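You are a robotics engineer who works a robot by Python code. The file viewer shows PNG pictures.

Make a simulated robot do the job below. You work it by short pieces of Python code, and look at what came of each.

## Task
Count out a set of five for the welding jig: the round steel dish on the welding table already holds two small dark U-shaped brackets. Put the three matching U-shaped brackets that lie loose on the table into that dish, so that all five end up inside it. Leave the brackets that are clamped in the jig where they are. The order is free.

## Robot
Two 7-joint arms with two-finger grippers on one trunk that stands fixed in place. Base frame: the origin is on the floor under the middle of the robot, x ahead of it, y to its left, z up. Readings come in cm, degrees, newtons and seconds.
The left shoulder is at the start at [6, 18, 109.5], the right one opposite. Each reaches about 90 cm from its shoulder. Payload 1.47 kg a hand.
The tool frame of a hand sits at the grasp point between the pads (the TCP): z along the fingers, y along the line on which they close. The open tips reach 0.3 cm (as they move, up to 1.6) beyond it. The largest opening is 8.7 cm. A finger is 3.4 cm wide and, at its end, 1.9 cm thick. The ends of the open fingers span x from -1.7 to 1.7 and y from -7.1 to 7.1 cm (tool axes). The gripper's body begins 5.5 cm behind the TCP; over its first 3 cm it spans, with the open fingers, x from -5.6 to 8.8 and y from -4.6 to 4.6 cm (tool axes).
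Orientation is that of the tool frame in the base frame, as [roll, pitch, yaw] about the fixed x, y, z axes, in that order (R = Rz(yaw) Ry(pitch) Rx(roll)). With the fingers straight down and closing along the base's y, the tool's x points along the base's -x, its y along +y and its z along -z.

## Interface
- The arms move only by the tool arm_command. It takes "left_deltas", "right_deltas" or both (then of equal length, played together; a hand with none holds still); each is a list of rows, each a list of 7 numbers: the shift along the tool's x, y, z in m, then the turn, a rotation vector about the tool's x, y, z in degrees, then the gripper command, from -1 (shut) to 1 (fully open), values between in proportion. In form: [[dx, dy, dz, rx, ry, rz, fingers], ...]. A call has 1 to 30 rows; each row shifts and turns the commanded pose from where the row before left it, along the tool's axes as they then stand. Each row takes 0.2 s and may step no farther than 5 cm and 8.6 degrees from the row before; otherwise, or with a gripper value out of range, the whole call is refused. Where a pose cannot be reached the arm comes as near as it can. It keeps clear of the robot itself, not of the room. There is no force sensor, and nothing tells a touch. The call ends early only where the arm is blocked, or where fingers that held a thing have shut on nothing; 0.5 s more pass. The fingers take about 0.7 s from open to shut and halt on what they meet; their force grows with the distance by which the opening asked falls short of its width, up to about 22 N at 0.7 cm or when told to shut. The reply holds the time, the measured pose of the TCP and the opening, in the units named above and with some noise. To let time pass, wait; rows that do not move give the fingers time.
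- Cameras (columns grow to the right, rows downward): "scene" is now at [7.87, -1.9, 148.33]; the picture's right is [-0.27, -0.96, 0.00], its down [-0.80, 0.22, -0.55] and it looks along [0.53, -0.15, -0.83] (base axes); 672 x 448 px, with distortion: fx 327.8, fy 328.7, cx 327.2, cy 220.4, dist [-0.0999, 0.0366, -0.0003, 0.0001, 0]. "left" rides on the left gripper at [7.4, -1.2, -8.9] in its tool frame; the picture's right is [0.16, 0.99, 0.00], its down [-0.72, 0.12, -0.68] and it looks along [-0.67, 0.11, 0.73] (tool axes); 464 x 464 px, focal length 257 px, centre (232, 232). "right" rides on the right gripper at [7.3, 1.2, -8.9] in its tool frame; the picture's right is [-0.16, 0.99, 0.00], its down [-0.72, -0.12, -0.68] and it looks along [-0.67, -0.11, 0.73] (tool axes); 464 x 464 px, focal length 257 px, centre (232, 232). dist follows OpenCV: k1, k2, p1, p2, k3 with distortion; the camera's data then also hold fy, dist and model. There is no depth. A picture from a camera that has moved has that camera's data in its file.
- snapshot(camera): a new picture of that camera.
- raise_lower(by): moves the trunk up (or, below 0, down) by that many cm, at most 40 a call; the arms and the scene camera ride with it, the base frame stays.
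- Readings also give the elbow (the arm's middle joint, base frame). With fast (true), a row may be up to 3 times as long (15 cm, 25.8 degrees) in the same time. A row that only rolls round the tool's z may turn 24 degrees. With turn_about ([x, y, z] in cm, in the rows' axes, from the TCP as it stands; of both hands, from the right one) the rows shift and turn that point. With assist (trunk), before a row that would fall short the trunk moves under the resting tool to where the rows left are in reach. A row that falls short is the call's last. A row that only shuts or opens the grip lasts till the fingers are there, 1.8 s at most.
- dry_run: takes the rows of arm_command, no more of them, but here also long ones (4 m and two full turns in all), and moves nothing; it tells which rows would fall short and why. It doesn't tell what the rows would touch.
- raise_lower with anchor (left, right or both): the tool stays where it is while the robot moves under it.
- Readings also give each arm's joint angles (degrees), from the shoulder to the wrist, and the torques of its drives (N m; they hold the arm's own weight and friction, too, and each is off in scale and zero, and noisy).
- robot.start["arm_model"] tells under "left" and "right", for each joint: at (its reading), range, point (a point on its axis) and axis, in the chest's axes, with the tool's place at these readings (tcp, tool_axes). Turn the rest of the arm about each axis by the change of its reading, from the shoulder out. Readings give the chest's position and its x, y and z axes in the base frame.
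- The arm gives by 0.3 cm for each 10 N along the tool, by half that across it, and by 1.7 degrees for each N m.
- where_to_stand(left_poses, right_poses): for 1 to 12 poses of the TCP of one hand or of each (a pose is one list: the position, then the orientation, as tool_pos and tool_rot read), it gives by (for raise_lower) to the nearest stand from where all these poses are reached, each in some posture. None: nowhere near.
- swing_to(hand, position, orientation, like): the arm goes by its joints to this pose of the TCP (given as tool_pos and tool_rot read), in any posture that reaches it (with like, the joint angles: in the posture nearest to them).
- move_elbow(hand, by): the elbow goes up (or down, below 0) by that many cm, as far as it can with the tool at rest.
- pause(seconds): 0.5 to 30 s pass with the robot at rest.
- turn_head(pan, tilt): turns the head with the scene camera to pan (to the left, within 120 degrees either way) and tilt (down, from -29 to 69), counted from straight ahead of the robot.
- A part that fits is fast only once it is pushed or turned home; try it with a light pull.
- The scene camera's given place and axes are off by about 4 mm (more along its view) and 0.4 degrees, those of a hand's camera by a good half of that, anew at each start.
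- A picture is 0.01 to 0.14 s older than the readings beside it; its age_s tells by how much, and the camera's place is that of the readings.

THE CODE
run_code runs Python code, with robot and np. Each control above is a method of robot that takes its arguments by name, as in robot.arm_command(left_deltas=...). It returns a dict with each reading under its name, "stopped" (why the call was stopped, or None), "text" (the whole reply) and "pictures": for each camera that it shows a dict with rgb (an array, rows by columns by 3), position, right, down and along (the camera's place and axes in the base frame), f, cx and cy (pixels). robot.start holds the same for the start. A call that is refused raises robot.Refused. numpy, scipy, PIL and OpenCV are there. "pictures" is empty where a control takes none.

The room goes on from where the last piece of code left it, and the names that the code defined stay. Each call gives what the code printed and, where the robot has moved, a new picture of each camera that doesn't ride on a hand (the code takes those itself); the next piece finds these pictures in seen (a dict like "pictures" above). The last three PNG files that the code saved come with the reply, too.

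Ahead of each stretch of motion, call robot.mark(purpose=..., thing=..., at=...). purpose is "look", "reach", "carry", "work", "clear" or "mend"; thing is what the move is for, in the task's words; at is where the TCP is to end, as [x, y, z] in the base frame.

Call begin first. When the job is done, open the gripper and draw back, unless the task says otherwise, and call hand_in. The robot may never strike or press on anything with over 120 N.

Request:
begin()

```text
The code runs in /workdir/runs/start0.
time_s: 0.0
left_tool_pos: [60.36, 22.35, 99.09]
left_tool_rot: [180.0, 0.0, 180.0]
left_opening: 8.67
left_joint angles: [-4.2, 37.5, -7.9, 89.0, -18.8, 54.5, 9.0]
left_joint torques: [-6.01, -17.32, 3.56, -7.36, 0.01, 0.02, -0.1]
left_elbow: [31.24, 25.77, 135.13]
right_tool_pos: [56.64, -27.15, 102.31]
right_tool_rot: [179.9, 0.1, -179.9]
right_opening: 8.67
right_joint angles: [-1.1, 29.2, -8.3, 94.9, -19.4, 55.6, 4.9]
right_joint torques: [-5.59, -15.8, 3.24, -4.18, 0.14, 0.06, -0.17]
right_elbow: [26.82, -28.44, 137.66]
trunk travel left (down, up): [-9.5, 13.5]
chest position: [2.99, 0.09, 109.55]
chest axes: [[1.0, -0.0002, 0.0], [0.0002, 1.0, 0.0], [0.0, 0.0, 1.0]]
head pan, tilt: [-15.5, 56.4]
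at 0 s; pictures: scene
```

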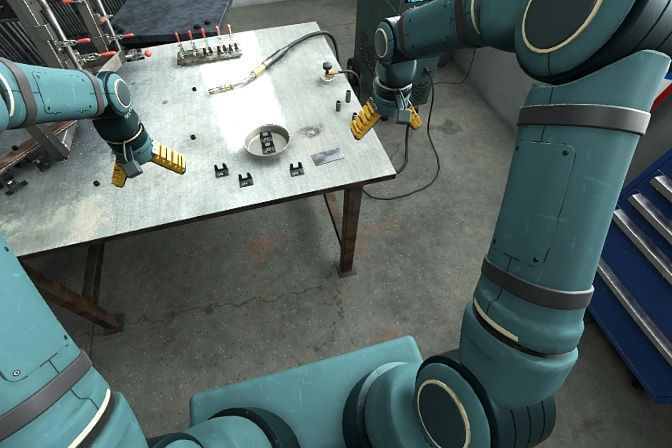

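```python
from PIL import Image
import cv2
print(robot.start.keys())
print(robot.start['arm_model'])
s=robot.snapshot(camera='scene')
P=s['pictures']['scene']
print({k:v for k,v in P.items() if k!='rgb'})
im=Image.fromarray(P['rgb']); im.crop((190,90,370,210)).resize((1260,840),Image.BICUBIC).save('crop.png')
L=robot.snapshot(camera='left')['pictures']['left']; Rr=robot.snapshot(camera='right')['pictures']['right']
Image.fromarray(L['rgb']).resize((928,928),Image.BICUBIC).save('l.png');Image.fromarray(Rr['rgb']).resize((928,928),Image.BICUBIC).save('r.png')
print({k:v for k,v in L.items() if k!='rgb'});print({k:v for k,v in Rr.items() if k!='rgb'})
```

```text
dict_keys(['stopped', 'text', 'time_s', 'left_tool_pos', 'left_tool_rot', 'left_opening', 'left_joint angles', 'left_joint torques', 'left_elbow', 'right_tool_pos', 'right_tool_rot', 'right_opening', 'right_joint angles', 'right_joint torques', 'right_elbow', 'trunk travel left (down, up)', 'chest position', 'chest axes', 'head pan, tilt', 'pictures', 'arm_model'])
{'left': {'at': [-4.19, 37.52, -7.91, 88.99, -18.82, 54.51, 9.02], 'range': [[-129.0, 129.0], [-84.0, 118.0], [-147.0, 147.0], [2.0, 147.0], [-164.0, 164.0], [-115.0, 115.0], [-172.0, 172.0]], 'point': [[3.0, 12.29, -15.56], [3.0, 17.97, 0.0], [9.63, 20.48, 8.3], [28.09, 25.85, 25.45], [38.96, 25.35, 22.1], [57.33, 22.43, 8.83], [57.33, 22.43, 1.83]], 'axis': [[0.0, 0.3429, 0.9394], [0.0731, 0.9369, -0.342], [-0.6075, -0.2301, -0.7603], [-0.0364, 0.9642, -0.2627], [-0.8041, 0.1278, 0.5806], [0.157, 0.9876, 0.0], [0.0, 0.0, 1.0]], 'slides': [False, False, False, False, False, False, False], 'tcp': [57.33, 22.43, -10.41], 'tool_axes': [[-1.0, 0.0002, 0.0], [0.0002, 1.0, 0.0], [0.0, 0.0, -1.0]]}, 'right': {'at': [-1.15, 29.17, -8.28, 94.88, -19.41, 55.61,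 4.94], 'range': [[-129.0, 129.0], [-84.0, 118.0], [-147.0, 147.0], [2.0, 147.0], [-164.0, 164.0], [-115.0, 115.0], [-172.0, 172.0]], 'point': [[3.0, -12.29, -15.56], [3.0, -17.97, 0.0], [8.32, -21.14, 8.99], [23.99, -28.36, 28.12], [34.93, -28.67, 24.96], [53.72, -27.05, 12.06], [53.72, -27.05, 5.06]], 'axis': [[0.0, 0.3429, -0.9394], [-0.02, 0.9392, 0.3428], [0.4874, -0.2902, 0.8236], [0.1059, 0.9558, 0.2742], [0.8222, 0.0709, -0.5648], [-0.0859, 0.9963, 0.0], [0.0, 0.0, -1.0]], 'slides': [False, False, False, False, False, False, False], 'tcp': [53.72, -27.05, -7.18], 'tool_axes': [[-1.0, 0.0002, 0.0], [0.0002, 1.0, 0.0], [0.0, 0.0, -1.0]]}}
{'position': array([  7.87,  -1.9 , 148.33]), 'right': array([-0.2668, -0.9638,  0.    ]), 'down': array([-0.8029,  0.2222, -0.5532]), 'along': array([ 0.5331, -0.1476, -0.8331]), 'f': 327.8, 'cx': 327.2, 'cy': 220.4, 'fy': 328.7, 'dist': array([-0.0999,  0.0366, -0.0003,  0.0001,  0.    ]), 'model': 'radial', 'age_s': 0.046}
{'position': array([ 53.07,  21.33, 108.14]), 'right': array([-1.568e-01,  9.876e-01,  8.000e-04]), 'down': array([0.7235, 0.1143, 0.6808]), 'along': array([ 0.6722,  0.1073, -0.7325]), 'f': 257.1, 'cx': 232.0, 'cy': 232.0, 'age_s': 0.023}
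{'position': array([ 49.35, -25.98, 111.26]), 'right': array([1.575e-01, 9.875e-01, 6.000e-04]), 'down': array([ 0.7231, -0.1158,  0.681 ]), 'along': array([ 0.6725, -0.1069, -0.7323]), 'f': 257.1, 'cx': 232.0, 'cy': 232.0, 'age_s': 0.031}
at 0 s; pictures: crop.png, l.png, r.png
```

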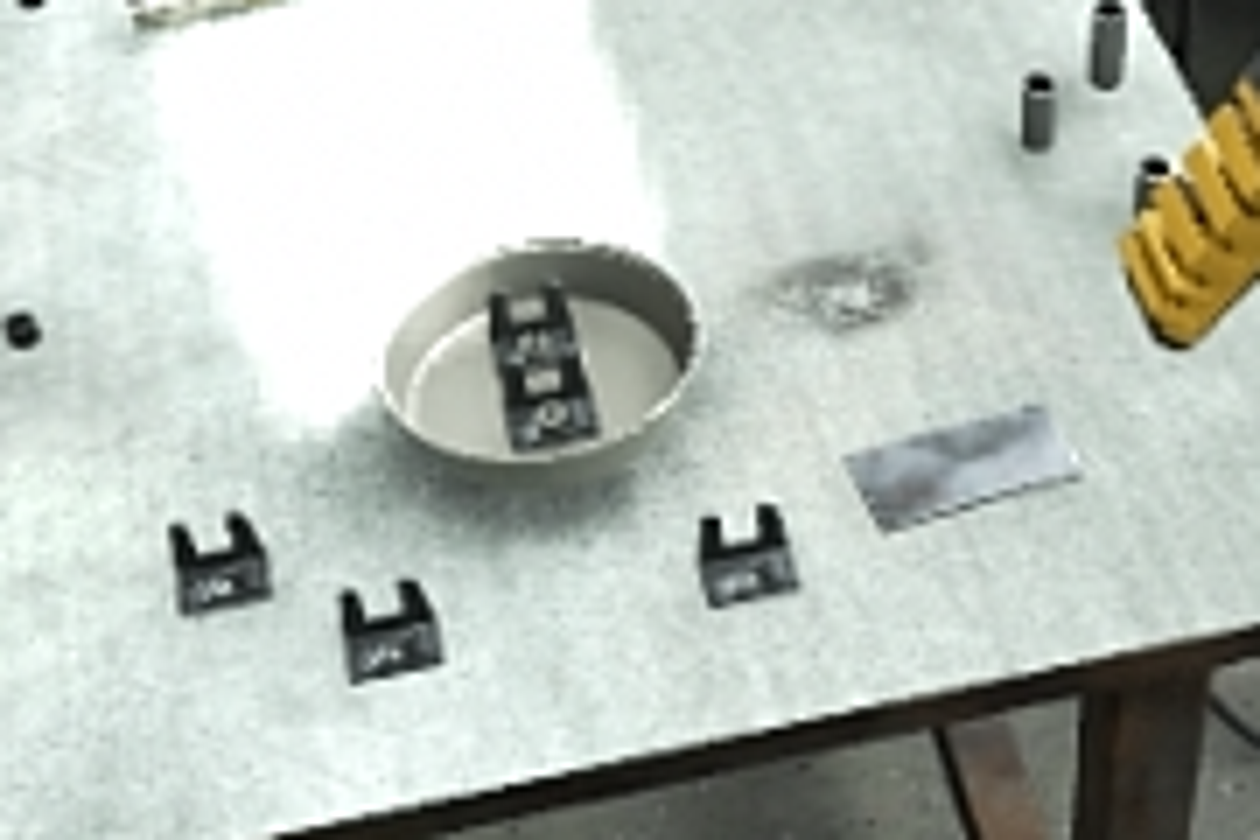

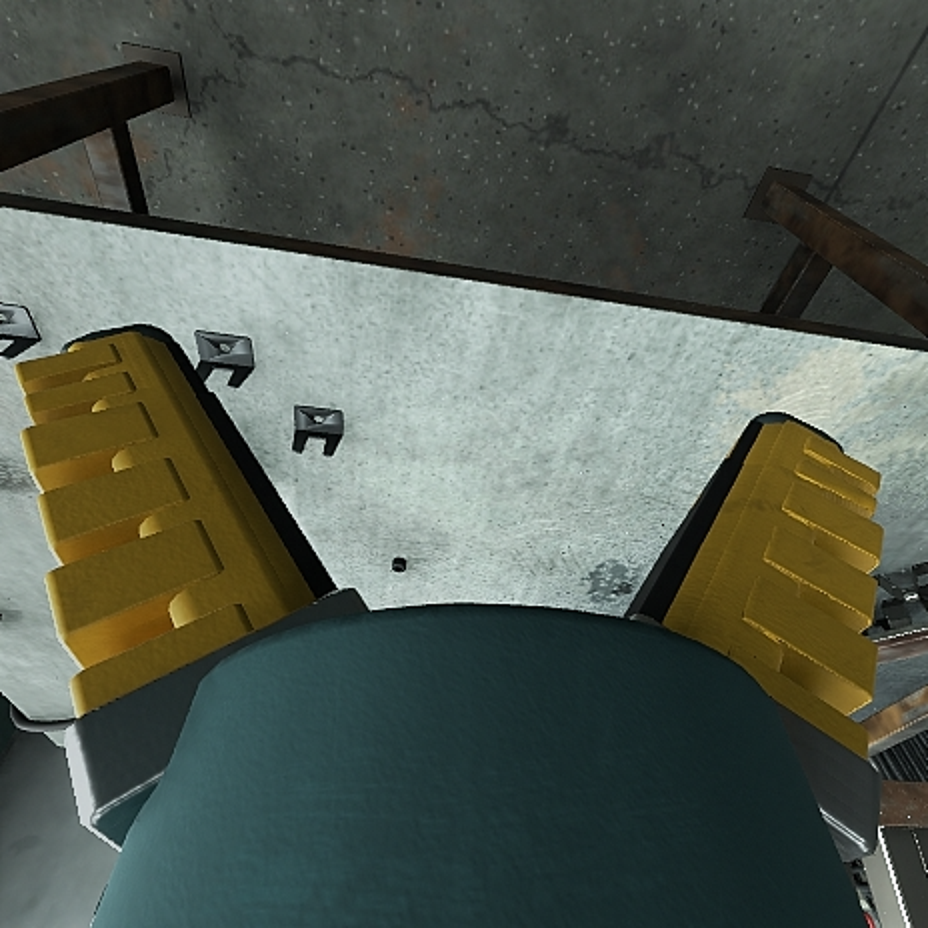

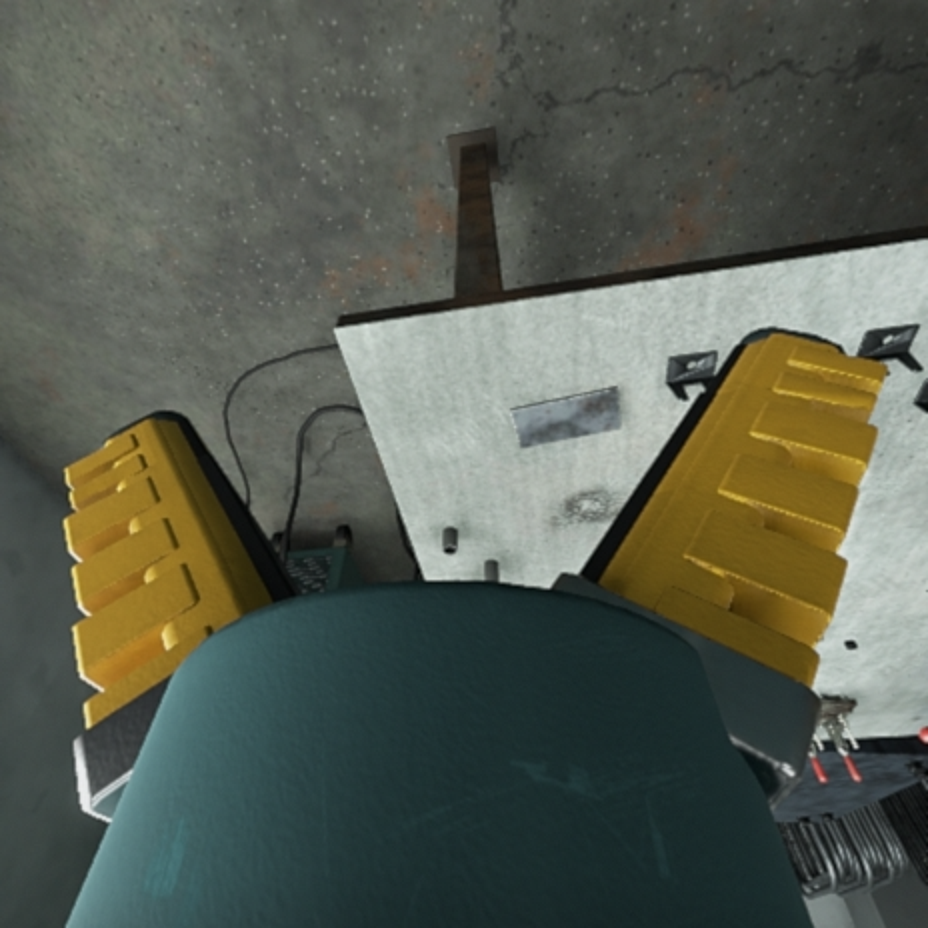

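```python
def avg(cam,n=6):
    ps=[robot.snapshot(camera=cam)['pictures'][cam] for _ in range(n)]
    p=dict(ps[-1]); p['rgb']=np.mean([q['rgb'].astype(float) for q in ps],0).round().astype(np.uint8); return p
def ray(p,u,v):
    if 'dist' in p:
        K=np.array([[p['f'],0,p['cx']],[0,p['fy'],p['cy']],[0,0,1]])
        x,y=cv2.undistortPoints(np.array([[[u,v]]],float),K,np.array(p['dist'],float))[0,0]
    else: x,y=(u-p['cx'])/p['f'],(v-p['cy'])/p['f']
    d=np.array(p['along'])+x*np.array(p['right'])+y*np.array(p['down'])
    return np.array(p['position'],float),d/np.linalg.norm(d)
def onz(p,u,v,z):
    o,d=ray(p,u,v); return o+d*(z-o[2])/d[2]
def tri(*obs):
    A=np.zeros((3,3));b=np.zeros(3);rs=[ray(*o) for o in obs]
    for o,d in rs:
        M=np.eye(3)-np.outer(d,d);A+=M;b+=M@o
    X=np.linalg.solve(A,b)
    return X,[float(np.linalg.norm(np.cross(X-o,d))) for o,d in rs]
def proj(p,X):
    X=np.atleast_2d(X)-np.array(p['position']); z=X@p['along']; x=X@p['right']/z; y=X@p['down']/z
    if 'dist' in p:
        k1,k2,p1,p2,k3=p['dist'];r2=x*x+y*y;k=1+k1*r2+k2*r2*r2
        x,y=x*k+2*p1*x*y+p2*(r2+2*x*x),y*k+p1*(r2+2*y*y)+2*p2*x*y
    return np.stack([p['cx']+p['f']*x,p['cy']+p.get('fy',p['f'])*y],1)
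from PIL import ImageDraw
def crop(p,box,sc,name,gamma=1.0,grid=10,pts=None):
    a=(255*(p['rgb']/255.)**gamma).astype(np.uint8)
    im=Image.fromarray(a).crop(box); im=im.resize((im.width*sc,im.height*sc),Image.BICUBIC)
    d=ImageDraw.Draw(im)
    if grid:
        for u in range((box[0]//grid+1)*grid,box[2],grid):
            x=(u-box[0]+.5)*sc; d.line([x,0,x,8],fill='red'); d.text((x+2,8),str(u),fill='red')
            for v in range((box[1]//grid+1)*grid,box[3],grid):
                y=(v-box[1]+.5)*sc; d.ellipse([x-1,y-1,x+1,y+1],fill='red')
        for v in range((box[1]//grid+1)*grid,box[3],grid):
            y=(v-box[1]+.5)*sc; d.line([0,y,8,y],fill='red'); d.text((10,y-4),str(v),fill='red')
    if pts is not None:
        for u,v in pts:
            x=(u-box[0]+.5)*sc;y=(v-box[1]+.5)*sc; d.ellipse([x-2,y-2,x+2,y+2],fill='lime')
    im.save(name)
S0=avg('scene');L0=avg('left');R0=avg('right')
crop(S0,(205,115,315,195),12,'a.png',0.6)
crop(L0,(90,155,180,235),12,'b.png',0.6)
crop(R0,(324,150,464,220),9,'c.png',0.6)
print(tri((S0,395.5,174),(R0,167.5,163.5)))
print(tri((S0,193,137),(L0,199.5,282),(R0,425.5,322)))
print(tri((S0,316.5,165.5),(R0,308.5,193.5)))
print(tri((S0,344,158),(R0,255.5,204)))
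```

```text
(array([ 68.58521577, -40.59463285,  71.01969568]), [0.3865365984644768, 0.3865365984644794])
(array([113.19008596,  19.16103694,  70.34374664]), [6.1274910137527465, 5.136571095356434, 11.23435628335878])
(array([ 75.87546263, -17.13194061,  74.42540302]), [0.3893628564960836, 0.38936285649606667])
(array([ 77.06522825, -26.30860797,  73.94097862]), [0.37089563462615377, 0.3708956346261723])
at 0 s; pictures: a.png, b.png, c.png
```

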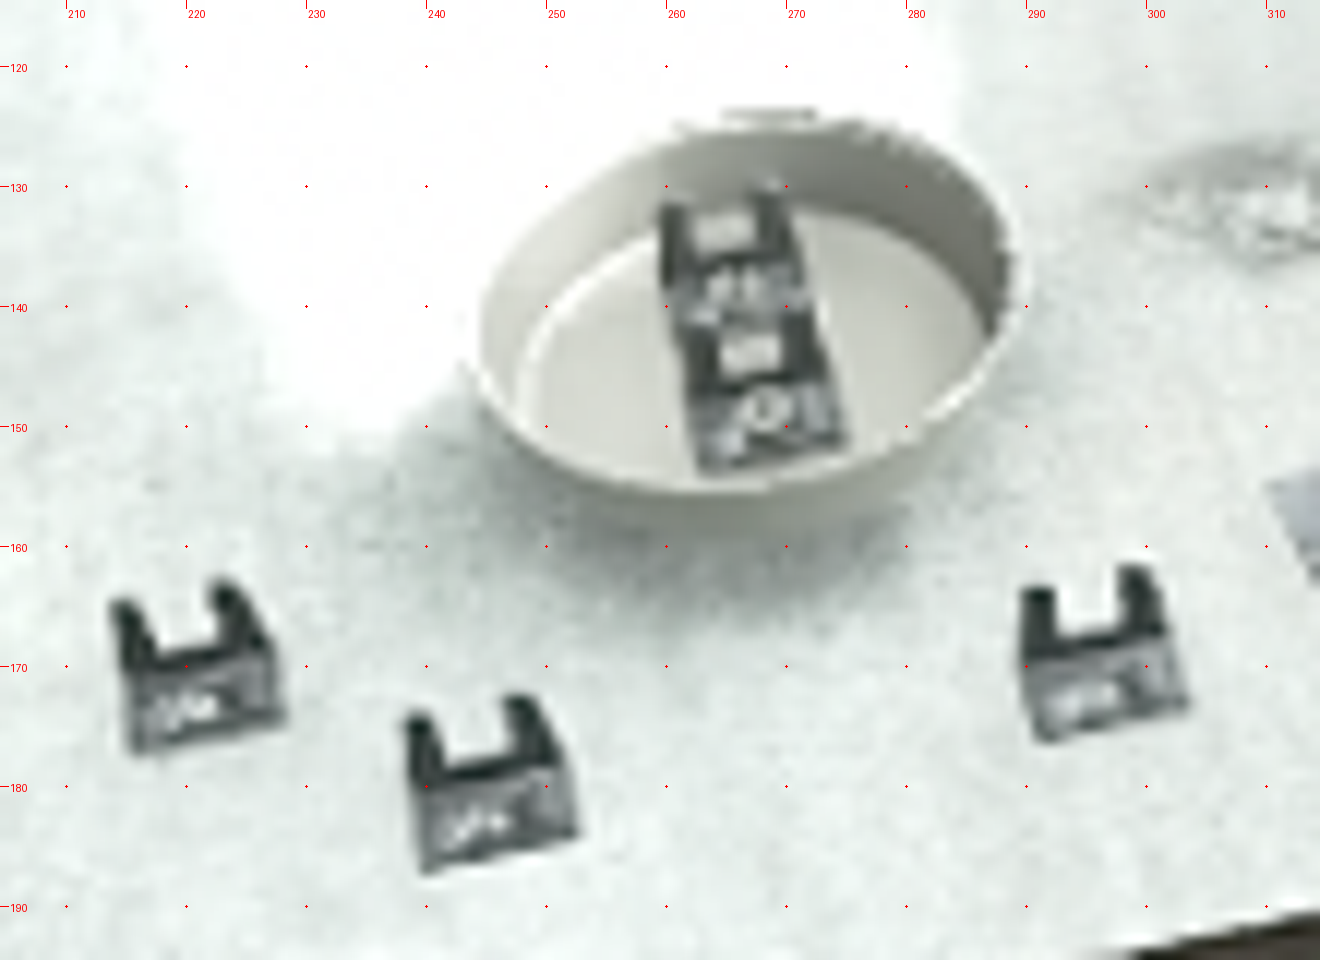

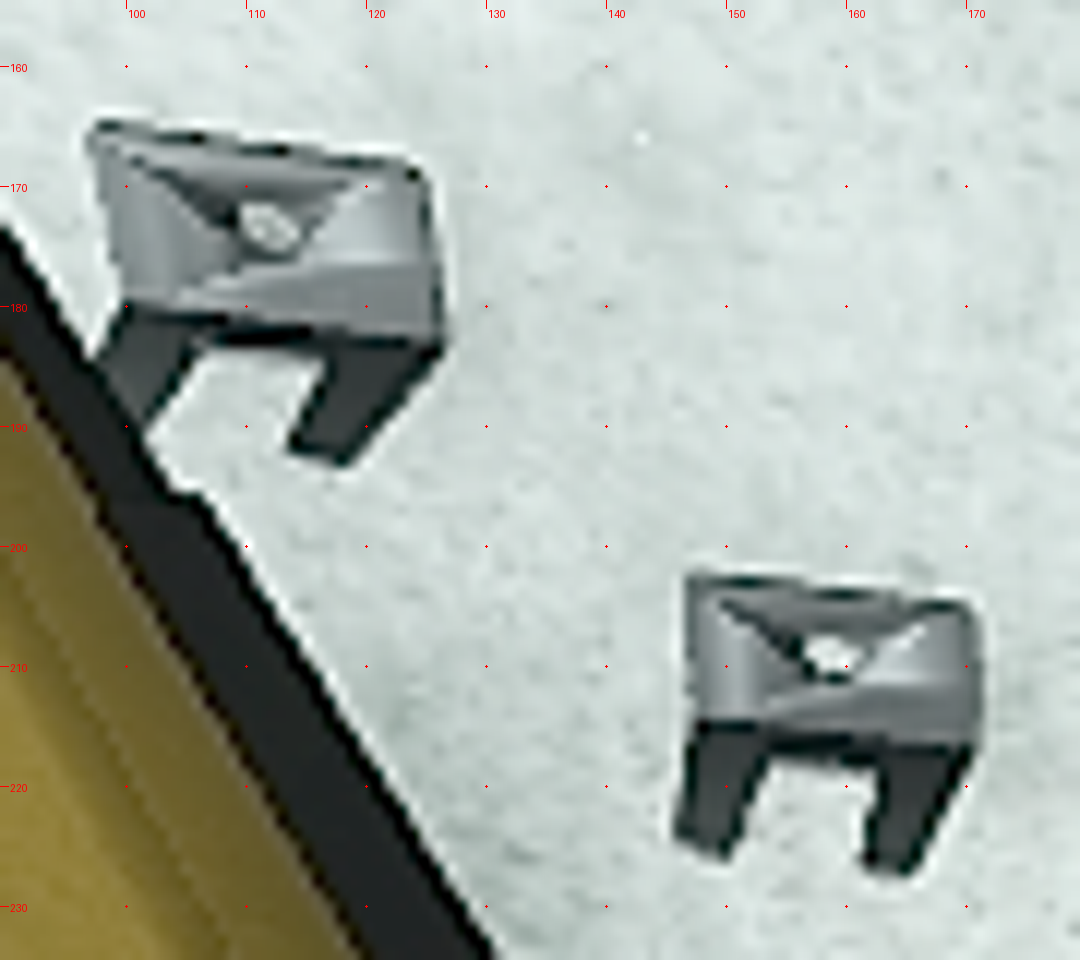

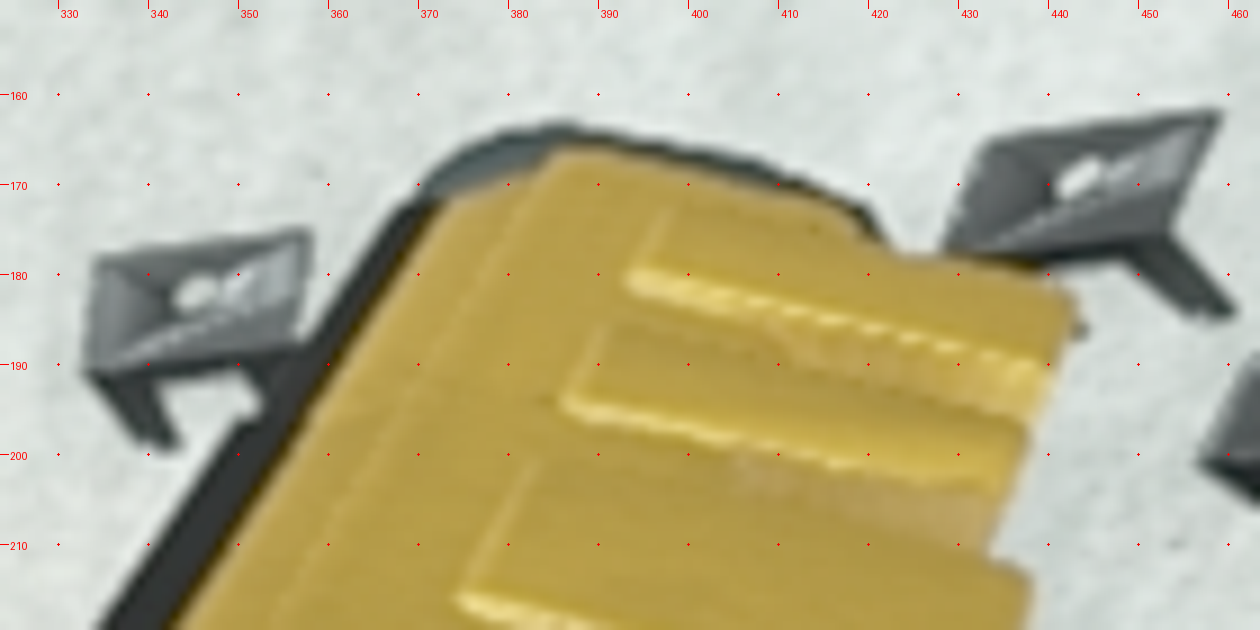

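```python
np.set_printoptions(precision=2,suppress=True)
for n,o in {
'A nl':[(S0,215.3,177.3),(L0,170.5,205)],'A nr':[(S0,228.3,174.5),(L0,146.7,202.5)],
'A pl':[(S0,214.7,164.5),(L0,163.5,227)],'A pr':[(S0,223.2,162.9),(L0,148,225.3)],
'A hole':[(S0,221.3,173.3),(L0,158.8,209.3)],
'B nl':[(S0,239.8,187.2),(L0,124.7,168.5),(R0,459,162)],'B nr':[(S0,252.8,184),(L0,97,164.5),(R0,433,165.3)],
'B nl2':[(L0,124.7,168.5),(R0,459,162)],'B nr2':[(L0,97,164.5),(R0,433,165.3)],
'B hole':[(S0,245.8,182.7),(L0,112,173.5),(R0,443.5,169.3)],'B hole2':[(L0,112,173.5),(R0,443.5,169.3)],
'B pl':[(S0,239.3,174),(L0,116,192.5),(R0,458,184.7)],'B pl2':[(L0,116,192.5),(R0,458,184.7)],
'B fl':[(L0,126.5,183),(R0,453.5,175.3)],'B fr':[(L0,100,179.7),(R0,428.5,177.5)],
'C nl':[(S0,291,176.3),(R0,358,175)],'C nr':[(S0,303.7,173.5),(R0,334,178.3)],'C pr':[(S0,299,161.9),(R0,341,199)],
'C hole':[(S0,296.7,172.2),(R0,345.3,182.2)]}.items():
    X,e=tri(*o);print(n,X,np.array(e))
crop(L0,(0,140,60,200),12,'b.png',0.6)
crop(S0,(0,0,420,260),3,'a.png',0.8,grid=0)
```

```text
A nl [84.   14.42 69.12] [0.15 0.15]
A nr [83.8  10.14 69.42] [0.1 0.1]
A pl [87.18 13.63 71.79] [0. 0.]
A pr [86.91 10.84 72.04] [0.04 0.04]
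A hole [85.07 12.31 69.36] [0.06 0.06]
B nl [75.44  7.54 72.08] [0.72 0.44 0.38]
B nr [75.4   3.48 72.17] [0.66 0.4  0.36]
B nl2 [75.51  7.99 72.11] [0.07 0.07]
B nr2 [75.42  3.9  72.17] [0.07 0.07]
B hole [76.55  5.51 72.18] [0.7  0.42 0.36]
B hole2 [76.59  5.95 72.18] [0. 0.]
B pl [78.07  6.76 74.9 ] [0.72 0.44 0.36]
B pl2 [78.12  7.21 74.91] [0.01 0.01]
B fl [78.    8.03 72.27] [0.03 0.03]
B fr [77.89  3.95 72.3 ] [0.08 0.08]
C nl [74.37 -8.84 73.41] [0.21 0.21]
C nr [ 74.28 -12.77  73.57] [0.21 0.21]
C pr [ 76.78 -12.1   76.23] [0.16 0.16]
C hole [ 75.3  -10.83  73.66] [0.21 0.21]
at 0 s; pictures: b.png, a.png
```

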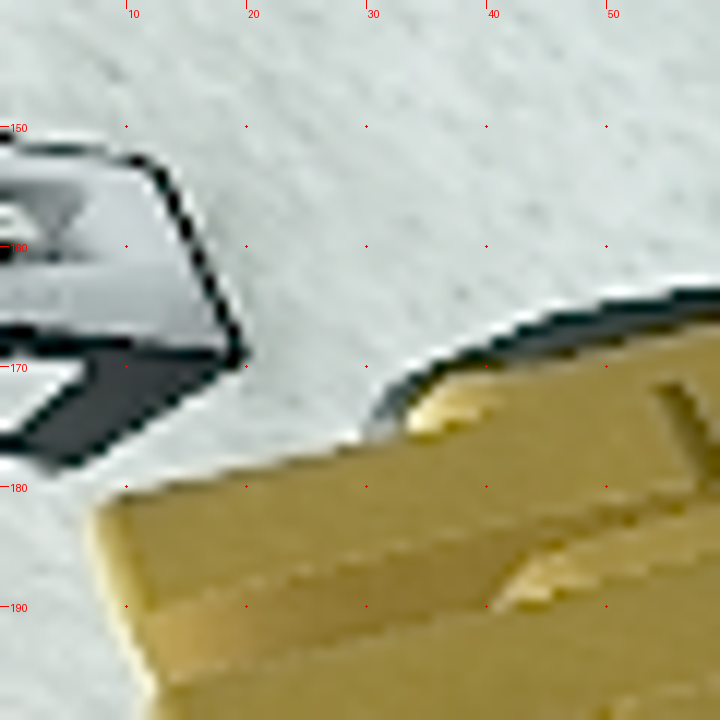

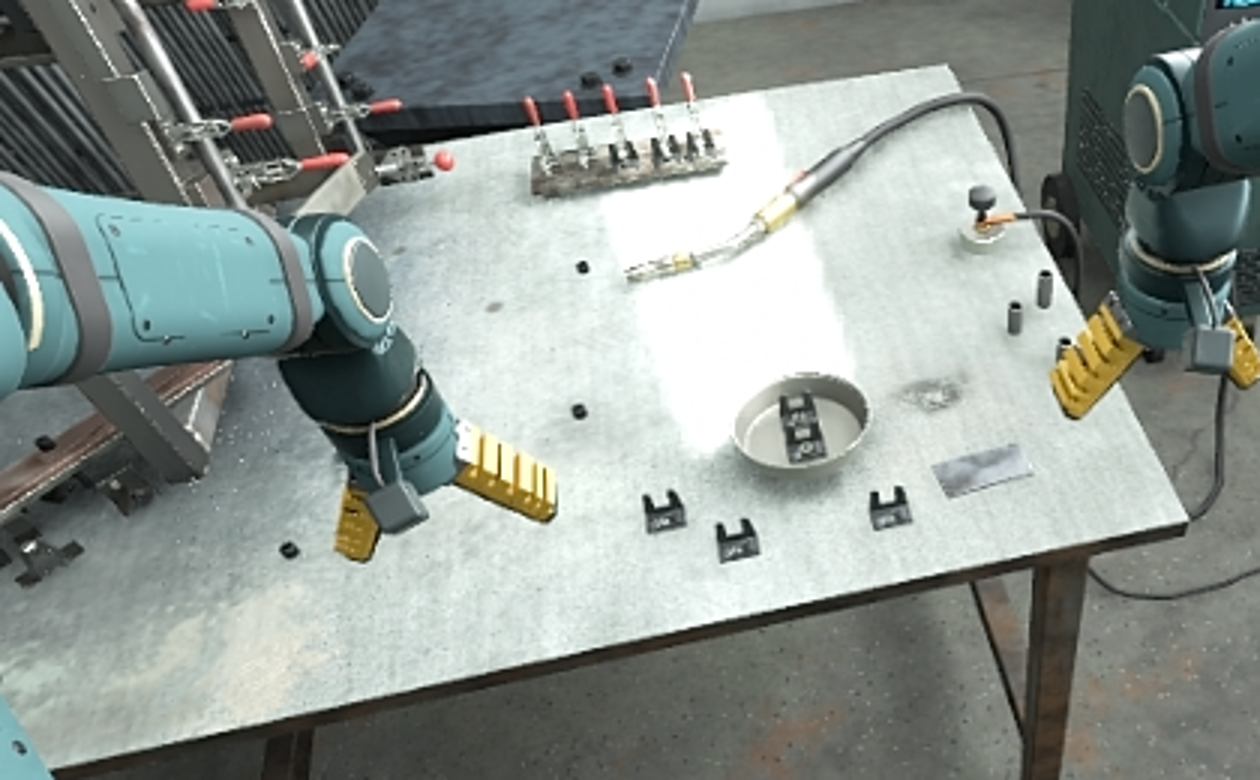

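```python
from scipy.spatial.transform import Rotation as Rot
from scipy.optimize import least_squares
print(tri((L0,12.5,153),(R0,358,175)), tri((L0,19.8,169),(R0,356.5,187.5)))
zt=72.2
pairs=[((215.3,177.3),onz(L0,170.5,205,zt)),((228.3,174.5),onz(L0,146.7,202.5,zt)),((239.8,187.2),onz(L0,124.7,168.5,zt)),((252.8,184),onz(L0,97,164.5,zt)),
((291,176.3),onz(R0,358,175,zt)),((303.7,173.5),onz(R0,334,178.3,zt)),((316.5,165.5),onz(R0,308.5,193.5,zt)),((344,158),onz(R0,255.5,204,zt)),((193,137),onz(L0,199.5,282,zt+.5))]
for uv,X in pairs: print(uv,X,onz(S0,*uv,X[2]))
def corr(p,w):
    q=dict(p);M=Rot.from_rotvec(np.radians(w[:3])).as_matrix()
    for k in('right','down','along'):q[k]=M@np.array(p[k])
    q['position']=np.array(p['position'])+w[3:];return q
res=least_squares(lambda w:np.r_[np.concatenate([proj(corr(S0,w),X)[0]-uv for uv,X in pairs])/0.7,w/0.4],np.zeros(6));W=res.x;print(W,res.fun)
S1=corr(S0,W)
rim=[(243.3,144),(245.5,136),(252,129.5),(261,125),(270,123.8),(279,125),(286,129),(289.6,136),(288.5,142),(283,149),(274,153.5),(264,155.4),(254,154.3),(247,150.5)]
for z in(74,75,76,77):
    Q=np.array([onz(S1,*r,z) for r in rim]);r=least_squares(lambda c:np.hypot(Q[:,0]-c[0],Q[:,1]-c[1])-c[2],[85,0,8]);print(z,r.x,r.fun.std())
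flo=[(248.3,147),(250,140),(257,134),(272,131.8),(280,133.7),(285.5,138),(286.5,142)]
for z in(72.2,72.6):
    Q=np.array([onz(S1,*r,z) for r in flo]);r=least_squares(lambda c:np.hypot(Q[:,0]-c[0],Q[:,1]-c[1])-c[2],[85,0,8]);print(z,r.x,r.fun.std())
for uv in[(262.7,154),(275.3,151),(260.5,142.5),(272.5,140)]:print(onz(S1,*uv,72.5))
for uv in[(260.5,131.5),(268.5,130.3)]:print(onz(S1,*uv,75.2))
```

```text
(array([75.42, -8.14, 72.14]), [0.0385504951709456, 0.038550495170960965]) (array([77.97, -8.02, 72.25]), [0.0028197790724134738, 0.0028197790724072322])
(215.3, 177.3) [81.39 15.03 72.2 ] [81.23 13.76 72.2 ]
(228.3, 174.5) [81.49 10.98 72.2 ] [81.25  9.7  72.2 ]
(239.8, 187.2) [75.37  8.04 72.2 ] [75.16  6.81 72.2 ]
(252.8, 184) [75.33  3.93 72.2 ] [75.32  2.82 72.2 ]
(291, 176.3) [75.42 -8.16 72.2 ] [75.17 -9.   72.2 ]
(303.7, 173.5) [ 75.44 -12.17  72.2 ] [ 75.23 -13.02  72.2 ]
(316.5, 165.5) [ 77.97 -16.41  72.2 ] [ 77.4  -17.66  72.2 ]
(344, 158) [ 78.81 -26.18  72.2 ] [ 78.21 -26.96  72.2 ]
(193, 137) [102.24  21.61  72.7 ] [101.42  19.84  72.7 ]
[ 0.22 -0.16  0.54 -0.36  0.15  0.28] [-0.05  0.3  -0.27  0.17 -0.43  0.15  0.14  0.86  1.01  0.06  0.93  0.31
 -1.17 -0.34  0.69 -0.6  -1.07 -0.83  0.56 -0.41  1.35 -0.89  0.37  0.69]
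74 [92.14 -3.18  7.63] 0.14609861677721303
75 [91.   -3.16  7.53] 0.1441403891487495
76 [89.87 -3.14  7.43] 0.1421821615203273
77 [88.73 -3.12  7.33] 0.14022393389190435
72.2 [91.52 -3.04  6.48] 0.11952671277801825
72.6 [91.08 -3.03  6.45] 0.11890098052002177
[87.13 -0.89 72.5 ]
[87.37 -5.1  72.5 ]
[92.71 -0.95 72.5 ]
[92.81 -5.06 72.5 ]
[94.97 -1.73 75.2 ]
[94.81 -4.41 75.2 ]
at 0 s; pictures: none, as the robot has not moved
```

```python
AM=robot.start['arm_model']
def Rtool(phi,yaw=0,roll=0):
    # phi: angle of fingers below horizontal; roll 0: camera on near/under side
    R0_=np.diag([-1.,1,-1])
    return Rot.from_euler('z',yaw,degrees=True).as_matrix()@Rot.from_euler('y',-(90-phi),degrees=True).as_matrix()@R0_@Rot.from_euler('z',roll,degrees=True).as_matrix()
def rpy(M): return [float(a) for a in Rot.from_matrix(M).as_euler('xyz',degrees=True)]
def wts(h,p,M):
    r=robot.where_to_stand(**{h+'_poses':[[float(a) for a in p]+rpy(M)]}); return r
print(wts('left',(82,13,73.5),Rtool(60)))
print(proj(S1,[[60.36,22.35,99.09],[56.64,-27.15,102.31]]))
for h,p,yaw in[('left',(82.5,13,73.5),0),('left',(76.5,6,73.5),0),('right',(76.5,-10,73.5),0),('left',(90,1.3,76.5),-10),('left',(88,1,76.5),-10),('right',(90,-7.3,76.5),7),('right',(88,-7,76.5),7),('right',(92,-7,76.5),7)]:
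    print(h,p,[(phi,wts(h,p,Rtool(phi,yaw)).get('by')) for phi in(20,30,35,40,45,50,55,60,65,70,75,80,85,90)])
crop(S0,(85,90,205,200),8,'a.png',0.7,grid=0)
crop(S0,(335,40,445,150),8,'b.png',0.7,grid=0)
```

```text
{'stopped': None, 'text': 'by: None', 'by': None, 'pictures': {}}
[[150.85 173.29]
 [384.5  128.68]]
left (82.5, 13, 73.5) [(20, 0.0), (30, 0.0), (35, 0.0), (40, 0.0), (45, None), (50, None), (55, None), (60, None), (65, None), (70, None), (75, None), (80, None), (85, None), (90, None)]
left (76.5, 6, 73.5) [(20, 0.0), (30, 0.0), (35, 0.0), (40, 0.0), (45, 0.0), (50, 0.0), (55, 0.0), (60, 0.0), (65, 0.0), (70, None), (75, None), (80, None), (85, None), (90, None)]
right (76.5, -10, 73.5) [(20, 0.0), (30, 0.0), (35, 0.0), (40, 0.0), (45, 0.0), (50, 0.0), (55, 0.0), (60, 0.0), (65, 0.0), (70, 0.0), (75, None), (80, None), (85, None), (90, None)]
left (90, 1.3, 76.5) [(20, None), (30, None), (35, None), (40, None), (45, None), (50, None), (55, None), (60, None), (65, None), (70, None), (75, None), (80, None), (85, None), (90, None)]
left (88, 1, 76.5) [(20, None), (30, None), (35, None), (40, None), (45, None), (50, None), (55, None), (60, None), (65, None), (70, None), (75, None), (80, None), (85, None), (90, None)]
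right (90, -7.3, 76.5) [(20, None), (30, None), (35, None), (40, None), (45, None), (50, None), (55, None), (60, None), (65, None), (70, None), (75, None), (80, None), (85, None), (90, None)]
right (88, -7, 76.5) [(20, None), (30, None), (35, None), (40, None), (45, None), (50, None), (55, None), (60, None), (65, None), (70, None), (75, None), (80, None), (85, None), (90, None)]
right (92, -7, 76.5) [(20, None), (30, None), (35, None), (40, None), (45, None), (50, None), (55, None), (60, None), (65, None), (70, None), (75, None), (80, None), (85, None), (90, None)]
at 0 s; pictures: scene, a.png, b.png
```

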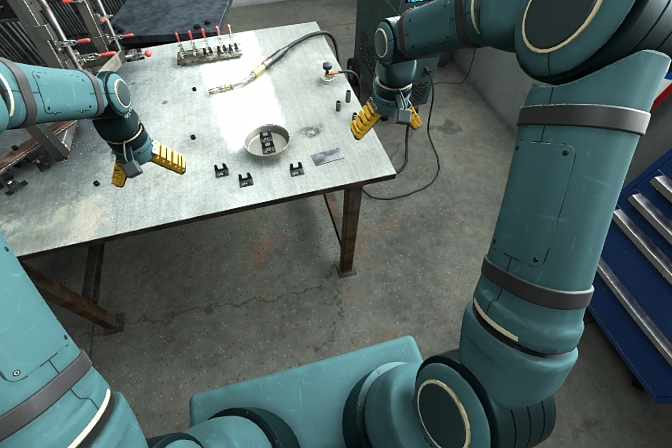

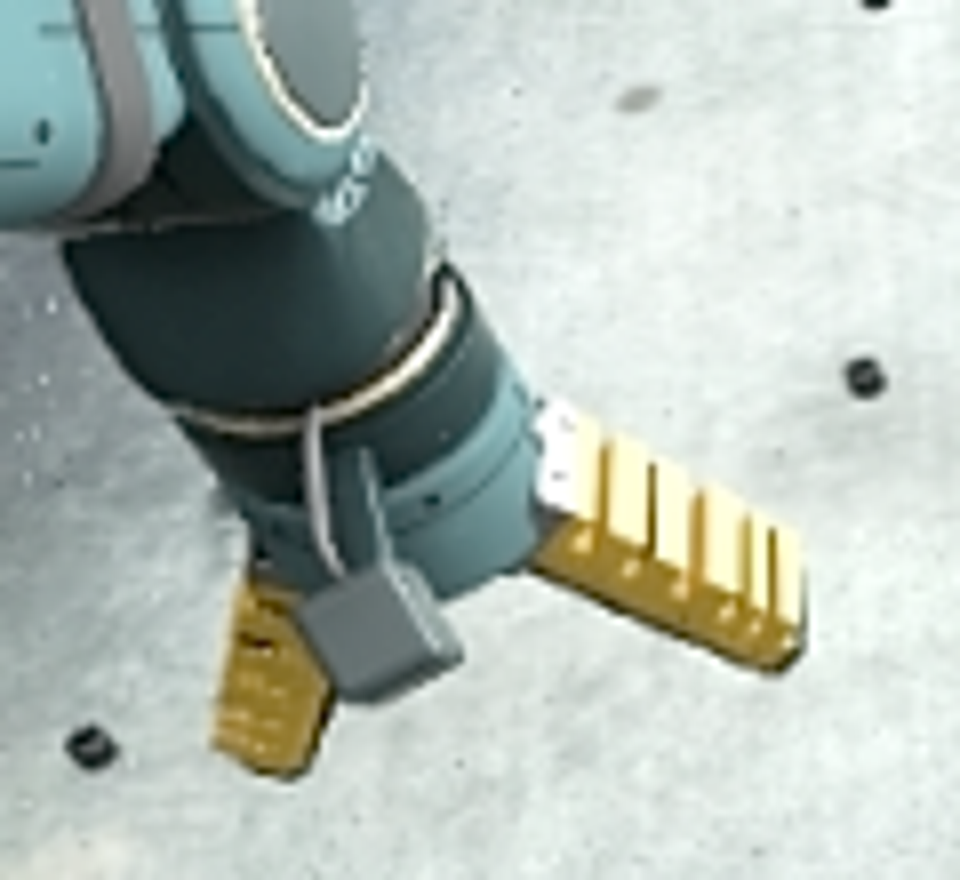

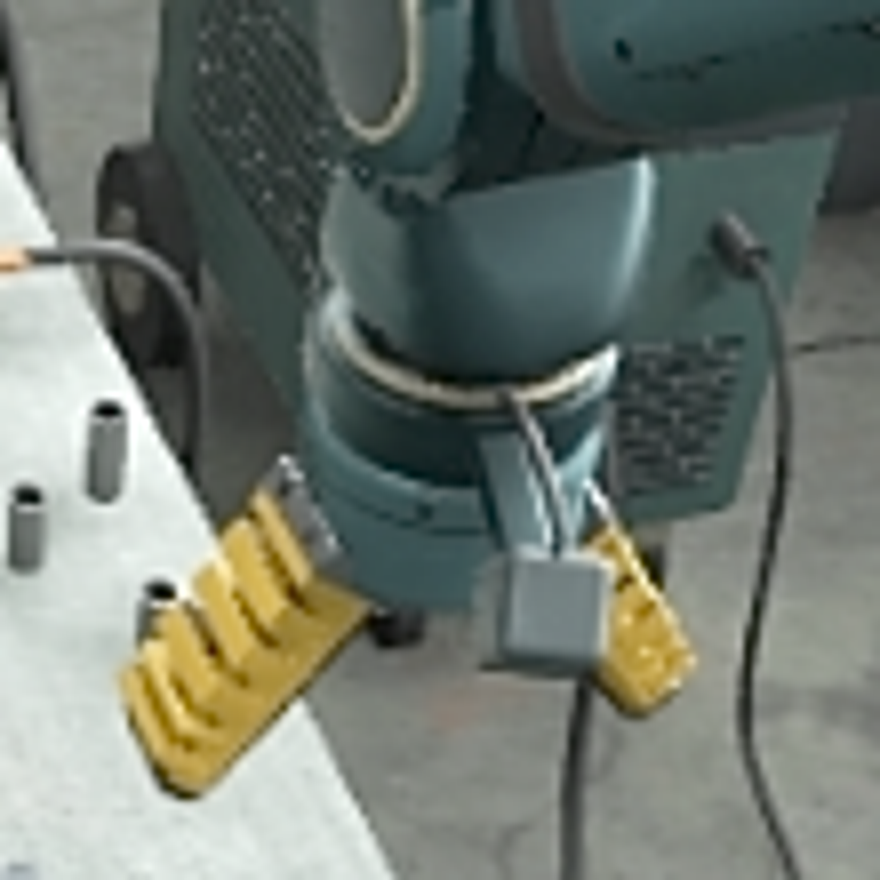

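```python
import time
def maxx(h,y,z,M,lo=60,hi=100):
    if wts(h,(lo,y,z),M)['by'] is None: return None
    by=0
    while hi-lo>0.4:
        m=(lo+hi)/2;b=wts(h,(m,y,z),M)['by']
        if b is None: hi=m
        else: lo=m;by=b
    return round(lo,1),by
t=time.time()
for z in(74,78,85):
    print(z,[(phi,maxx('right',-7,z,Rtool(phi,7))) for phi in(15,30,45,60)],time.time()-t)
def pose(r,h): return np.array(r[h+'_tool_pos'],float),Rot.from_euler('xyz',r[h+'_tool_rot'],degrees=True).as_matrix()
def row(p0,M0,p1,M1,g): return [float(a) for a in np.r_[M0.T@(np.array(p1)-p0)/100,Rot.from_matrix(M0.T@M1).as_rotvec(degrees=True),g]]
for h,p,M in[('right',(88,-7,77),Rtool(35,7)),('right',(86,-7,77),Rtool(45,7)),('left',(82.5,13,73.5),Rtool(60))]:
    print(robot.dry_run(**{h+'_deltas':[row(*pose(robot.start,h),p,M,1)]})['text'])
```

```text
74 [(15, (83.1, 0.0)), (30, (83.4, 0.0)), (45, (81.9, 0.0)), (60, (78.8, 0.0))] 3.6471633911132812
78 [(15, (85.0, 0.0)), (30, (85.0, 0.0)), (45, (83.1, 0.0)), (60, (80.0, 0.0))] 7.562976360321045
85 [(15, (87.5, 0.0)), (30, (86.9, 0.0)), (45, (84.7, 0.0)), (60, (80.9, 0.0))] 11.679965019226074
every row is in reach
every row is in reach
every row is in reach
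at 0 s; pictures: scene
```

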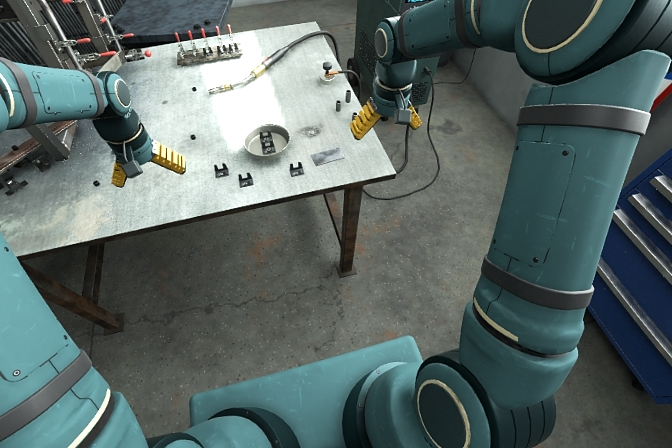

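```python
cur=robot.start
def dry(h,p,M): return robot.dry_run(**{h+'_deltas':[row(*pose(cur,h),p,M,1)]})['text']
def maxx2(h,y,z,M,lo=70,hi=102):
    txt=''
    while hi-lo>0.3:
        m=(lo+hi)/2;t=dry(h,(m,y,z),M)
        if t.startswith('every row'): lo=m
        else: hi=m;txt=t
    return round(lo,1),txt
t=time.time()
for h,y,yaw in[('right',-7,7),('left',1,-11)]:
  for z in(74,77):
    out=[(phi,maxx2(h,y,z,Rtool(phi,yaw))) for phi in(30,40,50,60,70)]
    print(h,z,[(a,b[0]) for a,b in out],time.time()-t)
print(out[2][1][1]);print(dry('right',(91,-7,75),Rtool(60,7)))
```

```text
right 74 [(30, 87.5), (40, 86.5), (50, 85.0), (60, 82.8), (70, 80.0)] 13.842993259429932
right 77 [(30, 88.5), (40, 87.5), (50, 85.8), (60, 83.5), (70, 80.8)] 26.22272539138794
left 74 [(30, 86.5), (40, 85.5), (50, 84.0), (60, 81.8), (70, 79.0)] 40.34030842781067
left 77 [(30, 87.8), (40, 86.5), (50, 85.0), (60, 82.5), (70, 79.8)] 55.214200258255005
left hand would fall short: row 1 (row 1: the arm is stretched; short by 0.7 cm and 1.0 degrees; the last pose is in reach with the trunk moved by -5.0 cm; with assist the robot looks for a place from which the rows are in reach)
right hand would fall short: row 1 (row 1: the arm is stretched; short by 11.5 cm and 7.0 degrees; no clear posture reaches the last pose from here; with assist the robot looks for a place from which the rows are in reach)
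at 0 s; pictures: scene
```

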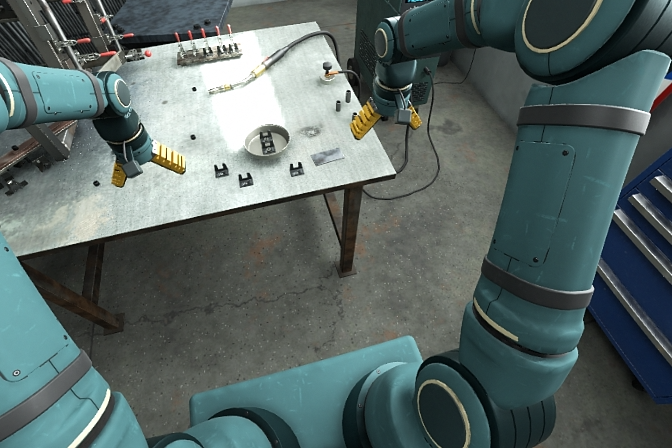

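```python
def totool(p,r,h):
    P0,M=pose(r,h);q=dict(p)
    q['position']=M.T@(np.array(p['position'])-P0)
    for k in('right','down','along'):q[k]=M.T@np.array(p[k])
    return q
def onx(p,u,v,x):
    o,d=ray(p,u,v); return o+d*(x-o[0])/d[0]
Lt=totool(L0,robot.start,'left')
for n,uv in{'yellow inner base':(315,598),'yellow inner mid':(215,430),'yellow inner tip':(160,342),'black base':(335,592),'black mid':(213,395),'black tip':(168,335),'outer tip':(15,365),'outer base':(70,690),
 'R yellow inner base':(665,622),'R yellow tip':(762,425),'R outer tip':(880,475),'R outer base':(872,700)}.items():
    print(n,onx(Lt,uv[0]/2,uv[1]/2,1.7),onx(Lt,uv[0]/2,uv[1]/2,1.2),onx(Lt,uv[0]/2,uv[1]/2,-1.5))
# camera housing overlay
pts=[]
for p in(L0,R0):
    for a in(-1.25,1.25):
        for b in(-1.25,1.25):
            for c in(0,-2.4):
                pts.append(proj(S1,np.array(p['position'])+a*np.array(p['right'])+b*np.array(p['down'])+c*np.array(p['along']))[0])
crop(S0,(100,130,195,195),12,'a.png',0.7,grid=0,pts=pts)
crop(S0,(345,80,430,145),12,'b.png',0.7,grid=0,pts=pts)
crop(L0,(0,140,464,400),3,'c.png',0.5,grid=0)
```

```text
yellow inner base [ 1.7  -1.94 -5.62] [ 1.2  -2.02 -5.32] [-1.5  -2.47 -3.66]
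yellow inner mid [ 1.7  -4.04 -2.84] [ 1.2  -4.31 -2.29] [-1.5  -5.77  0.71]
yellow inner tip [ 1.7  -5.77 -0.62] [ 1.2  -6.19  0.13] [-1.5  -8.48  4.2 ]
black base [ 1.7  -1.72 -5.52] [ 1.2  -1.79 -5.2 ] [-1.5  -2.12 -3.5 ]
black mid [ 1.7  -4.37 -1.98] [ 1.2  -4.67 -1.35] [-1.5  -6.28  2.07]
black tip [ 1.7  -5.73 -0.35] [ 1.2  -6.16  0.42] [-1.5  -8.43  4.62]
outer tip [ 1.7  -7.51 -1.84] [ 1.2  -8.09 -1.19] [ -1.5  -11.22   2.29]
outer base [ 1.7  -4.04 -6.87] [ 1.2  -4.31 -6.67] [-1.5  -5.76 -5.62]
R yellow inner base [ 1.7   2.53 -5.54] [ 1.2   2.84 -5.23] [-1.5   4.56 -3.53]
R yellow tip [ 1.7   6.1  -0.73] [1.2  6.74 0.02] [-1.5  10.18  4.03]
R outer tip [ 1.7   8.04 -1.9 ] [ 1.2   8.85 -1.26] [-1.5  13.22  2.19]
R outer base [ 1.7   4.97 -6.39] [ 1.2   5.51 -6.15] [-1.5   8.4  -4.86]
at 0 s; pictures: a.png, b.png, c.png
```

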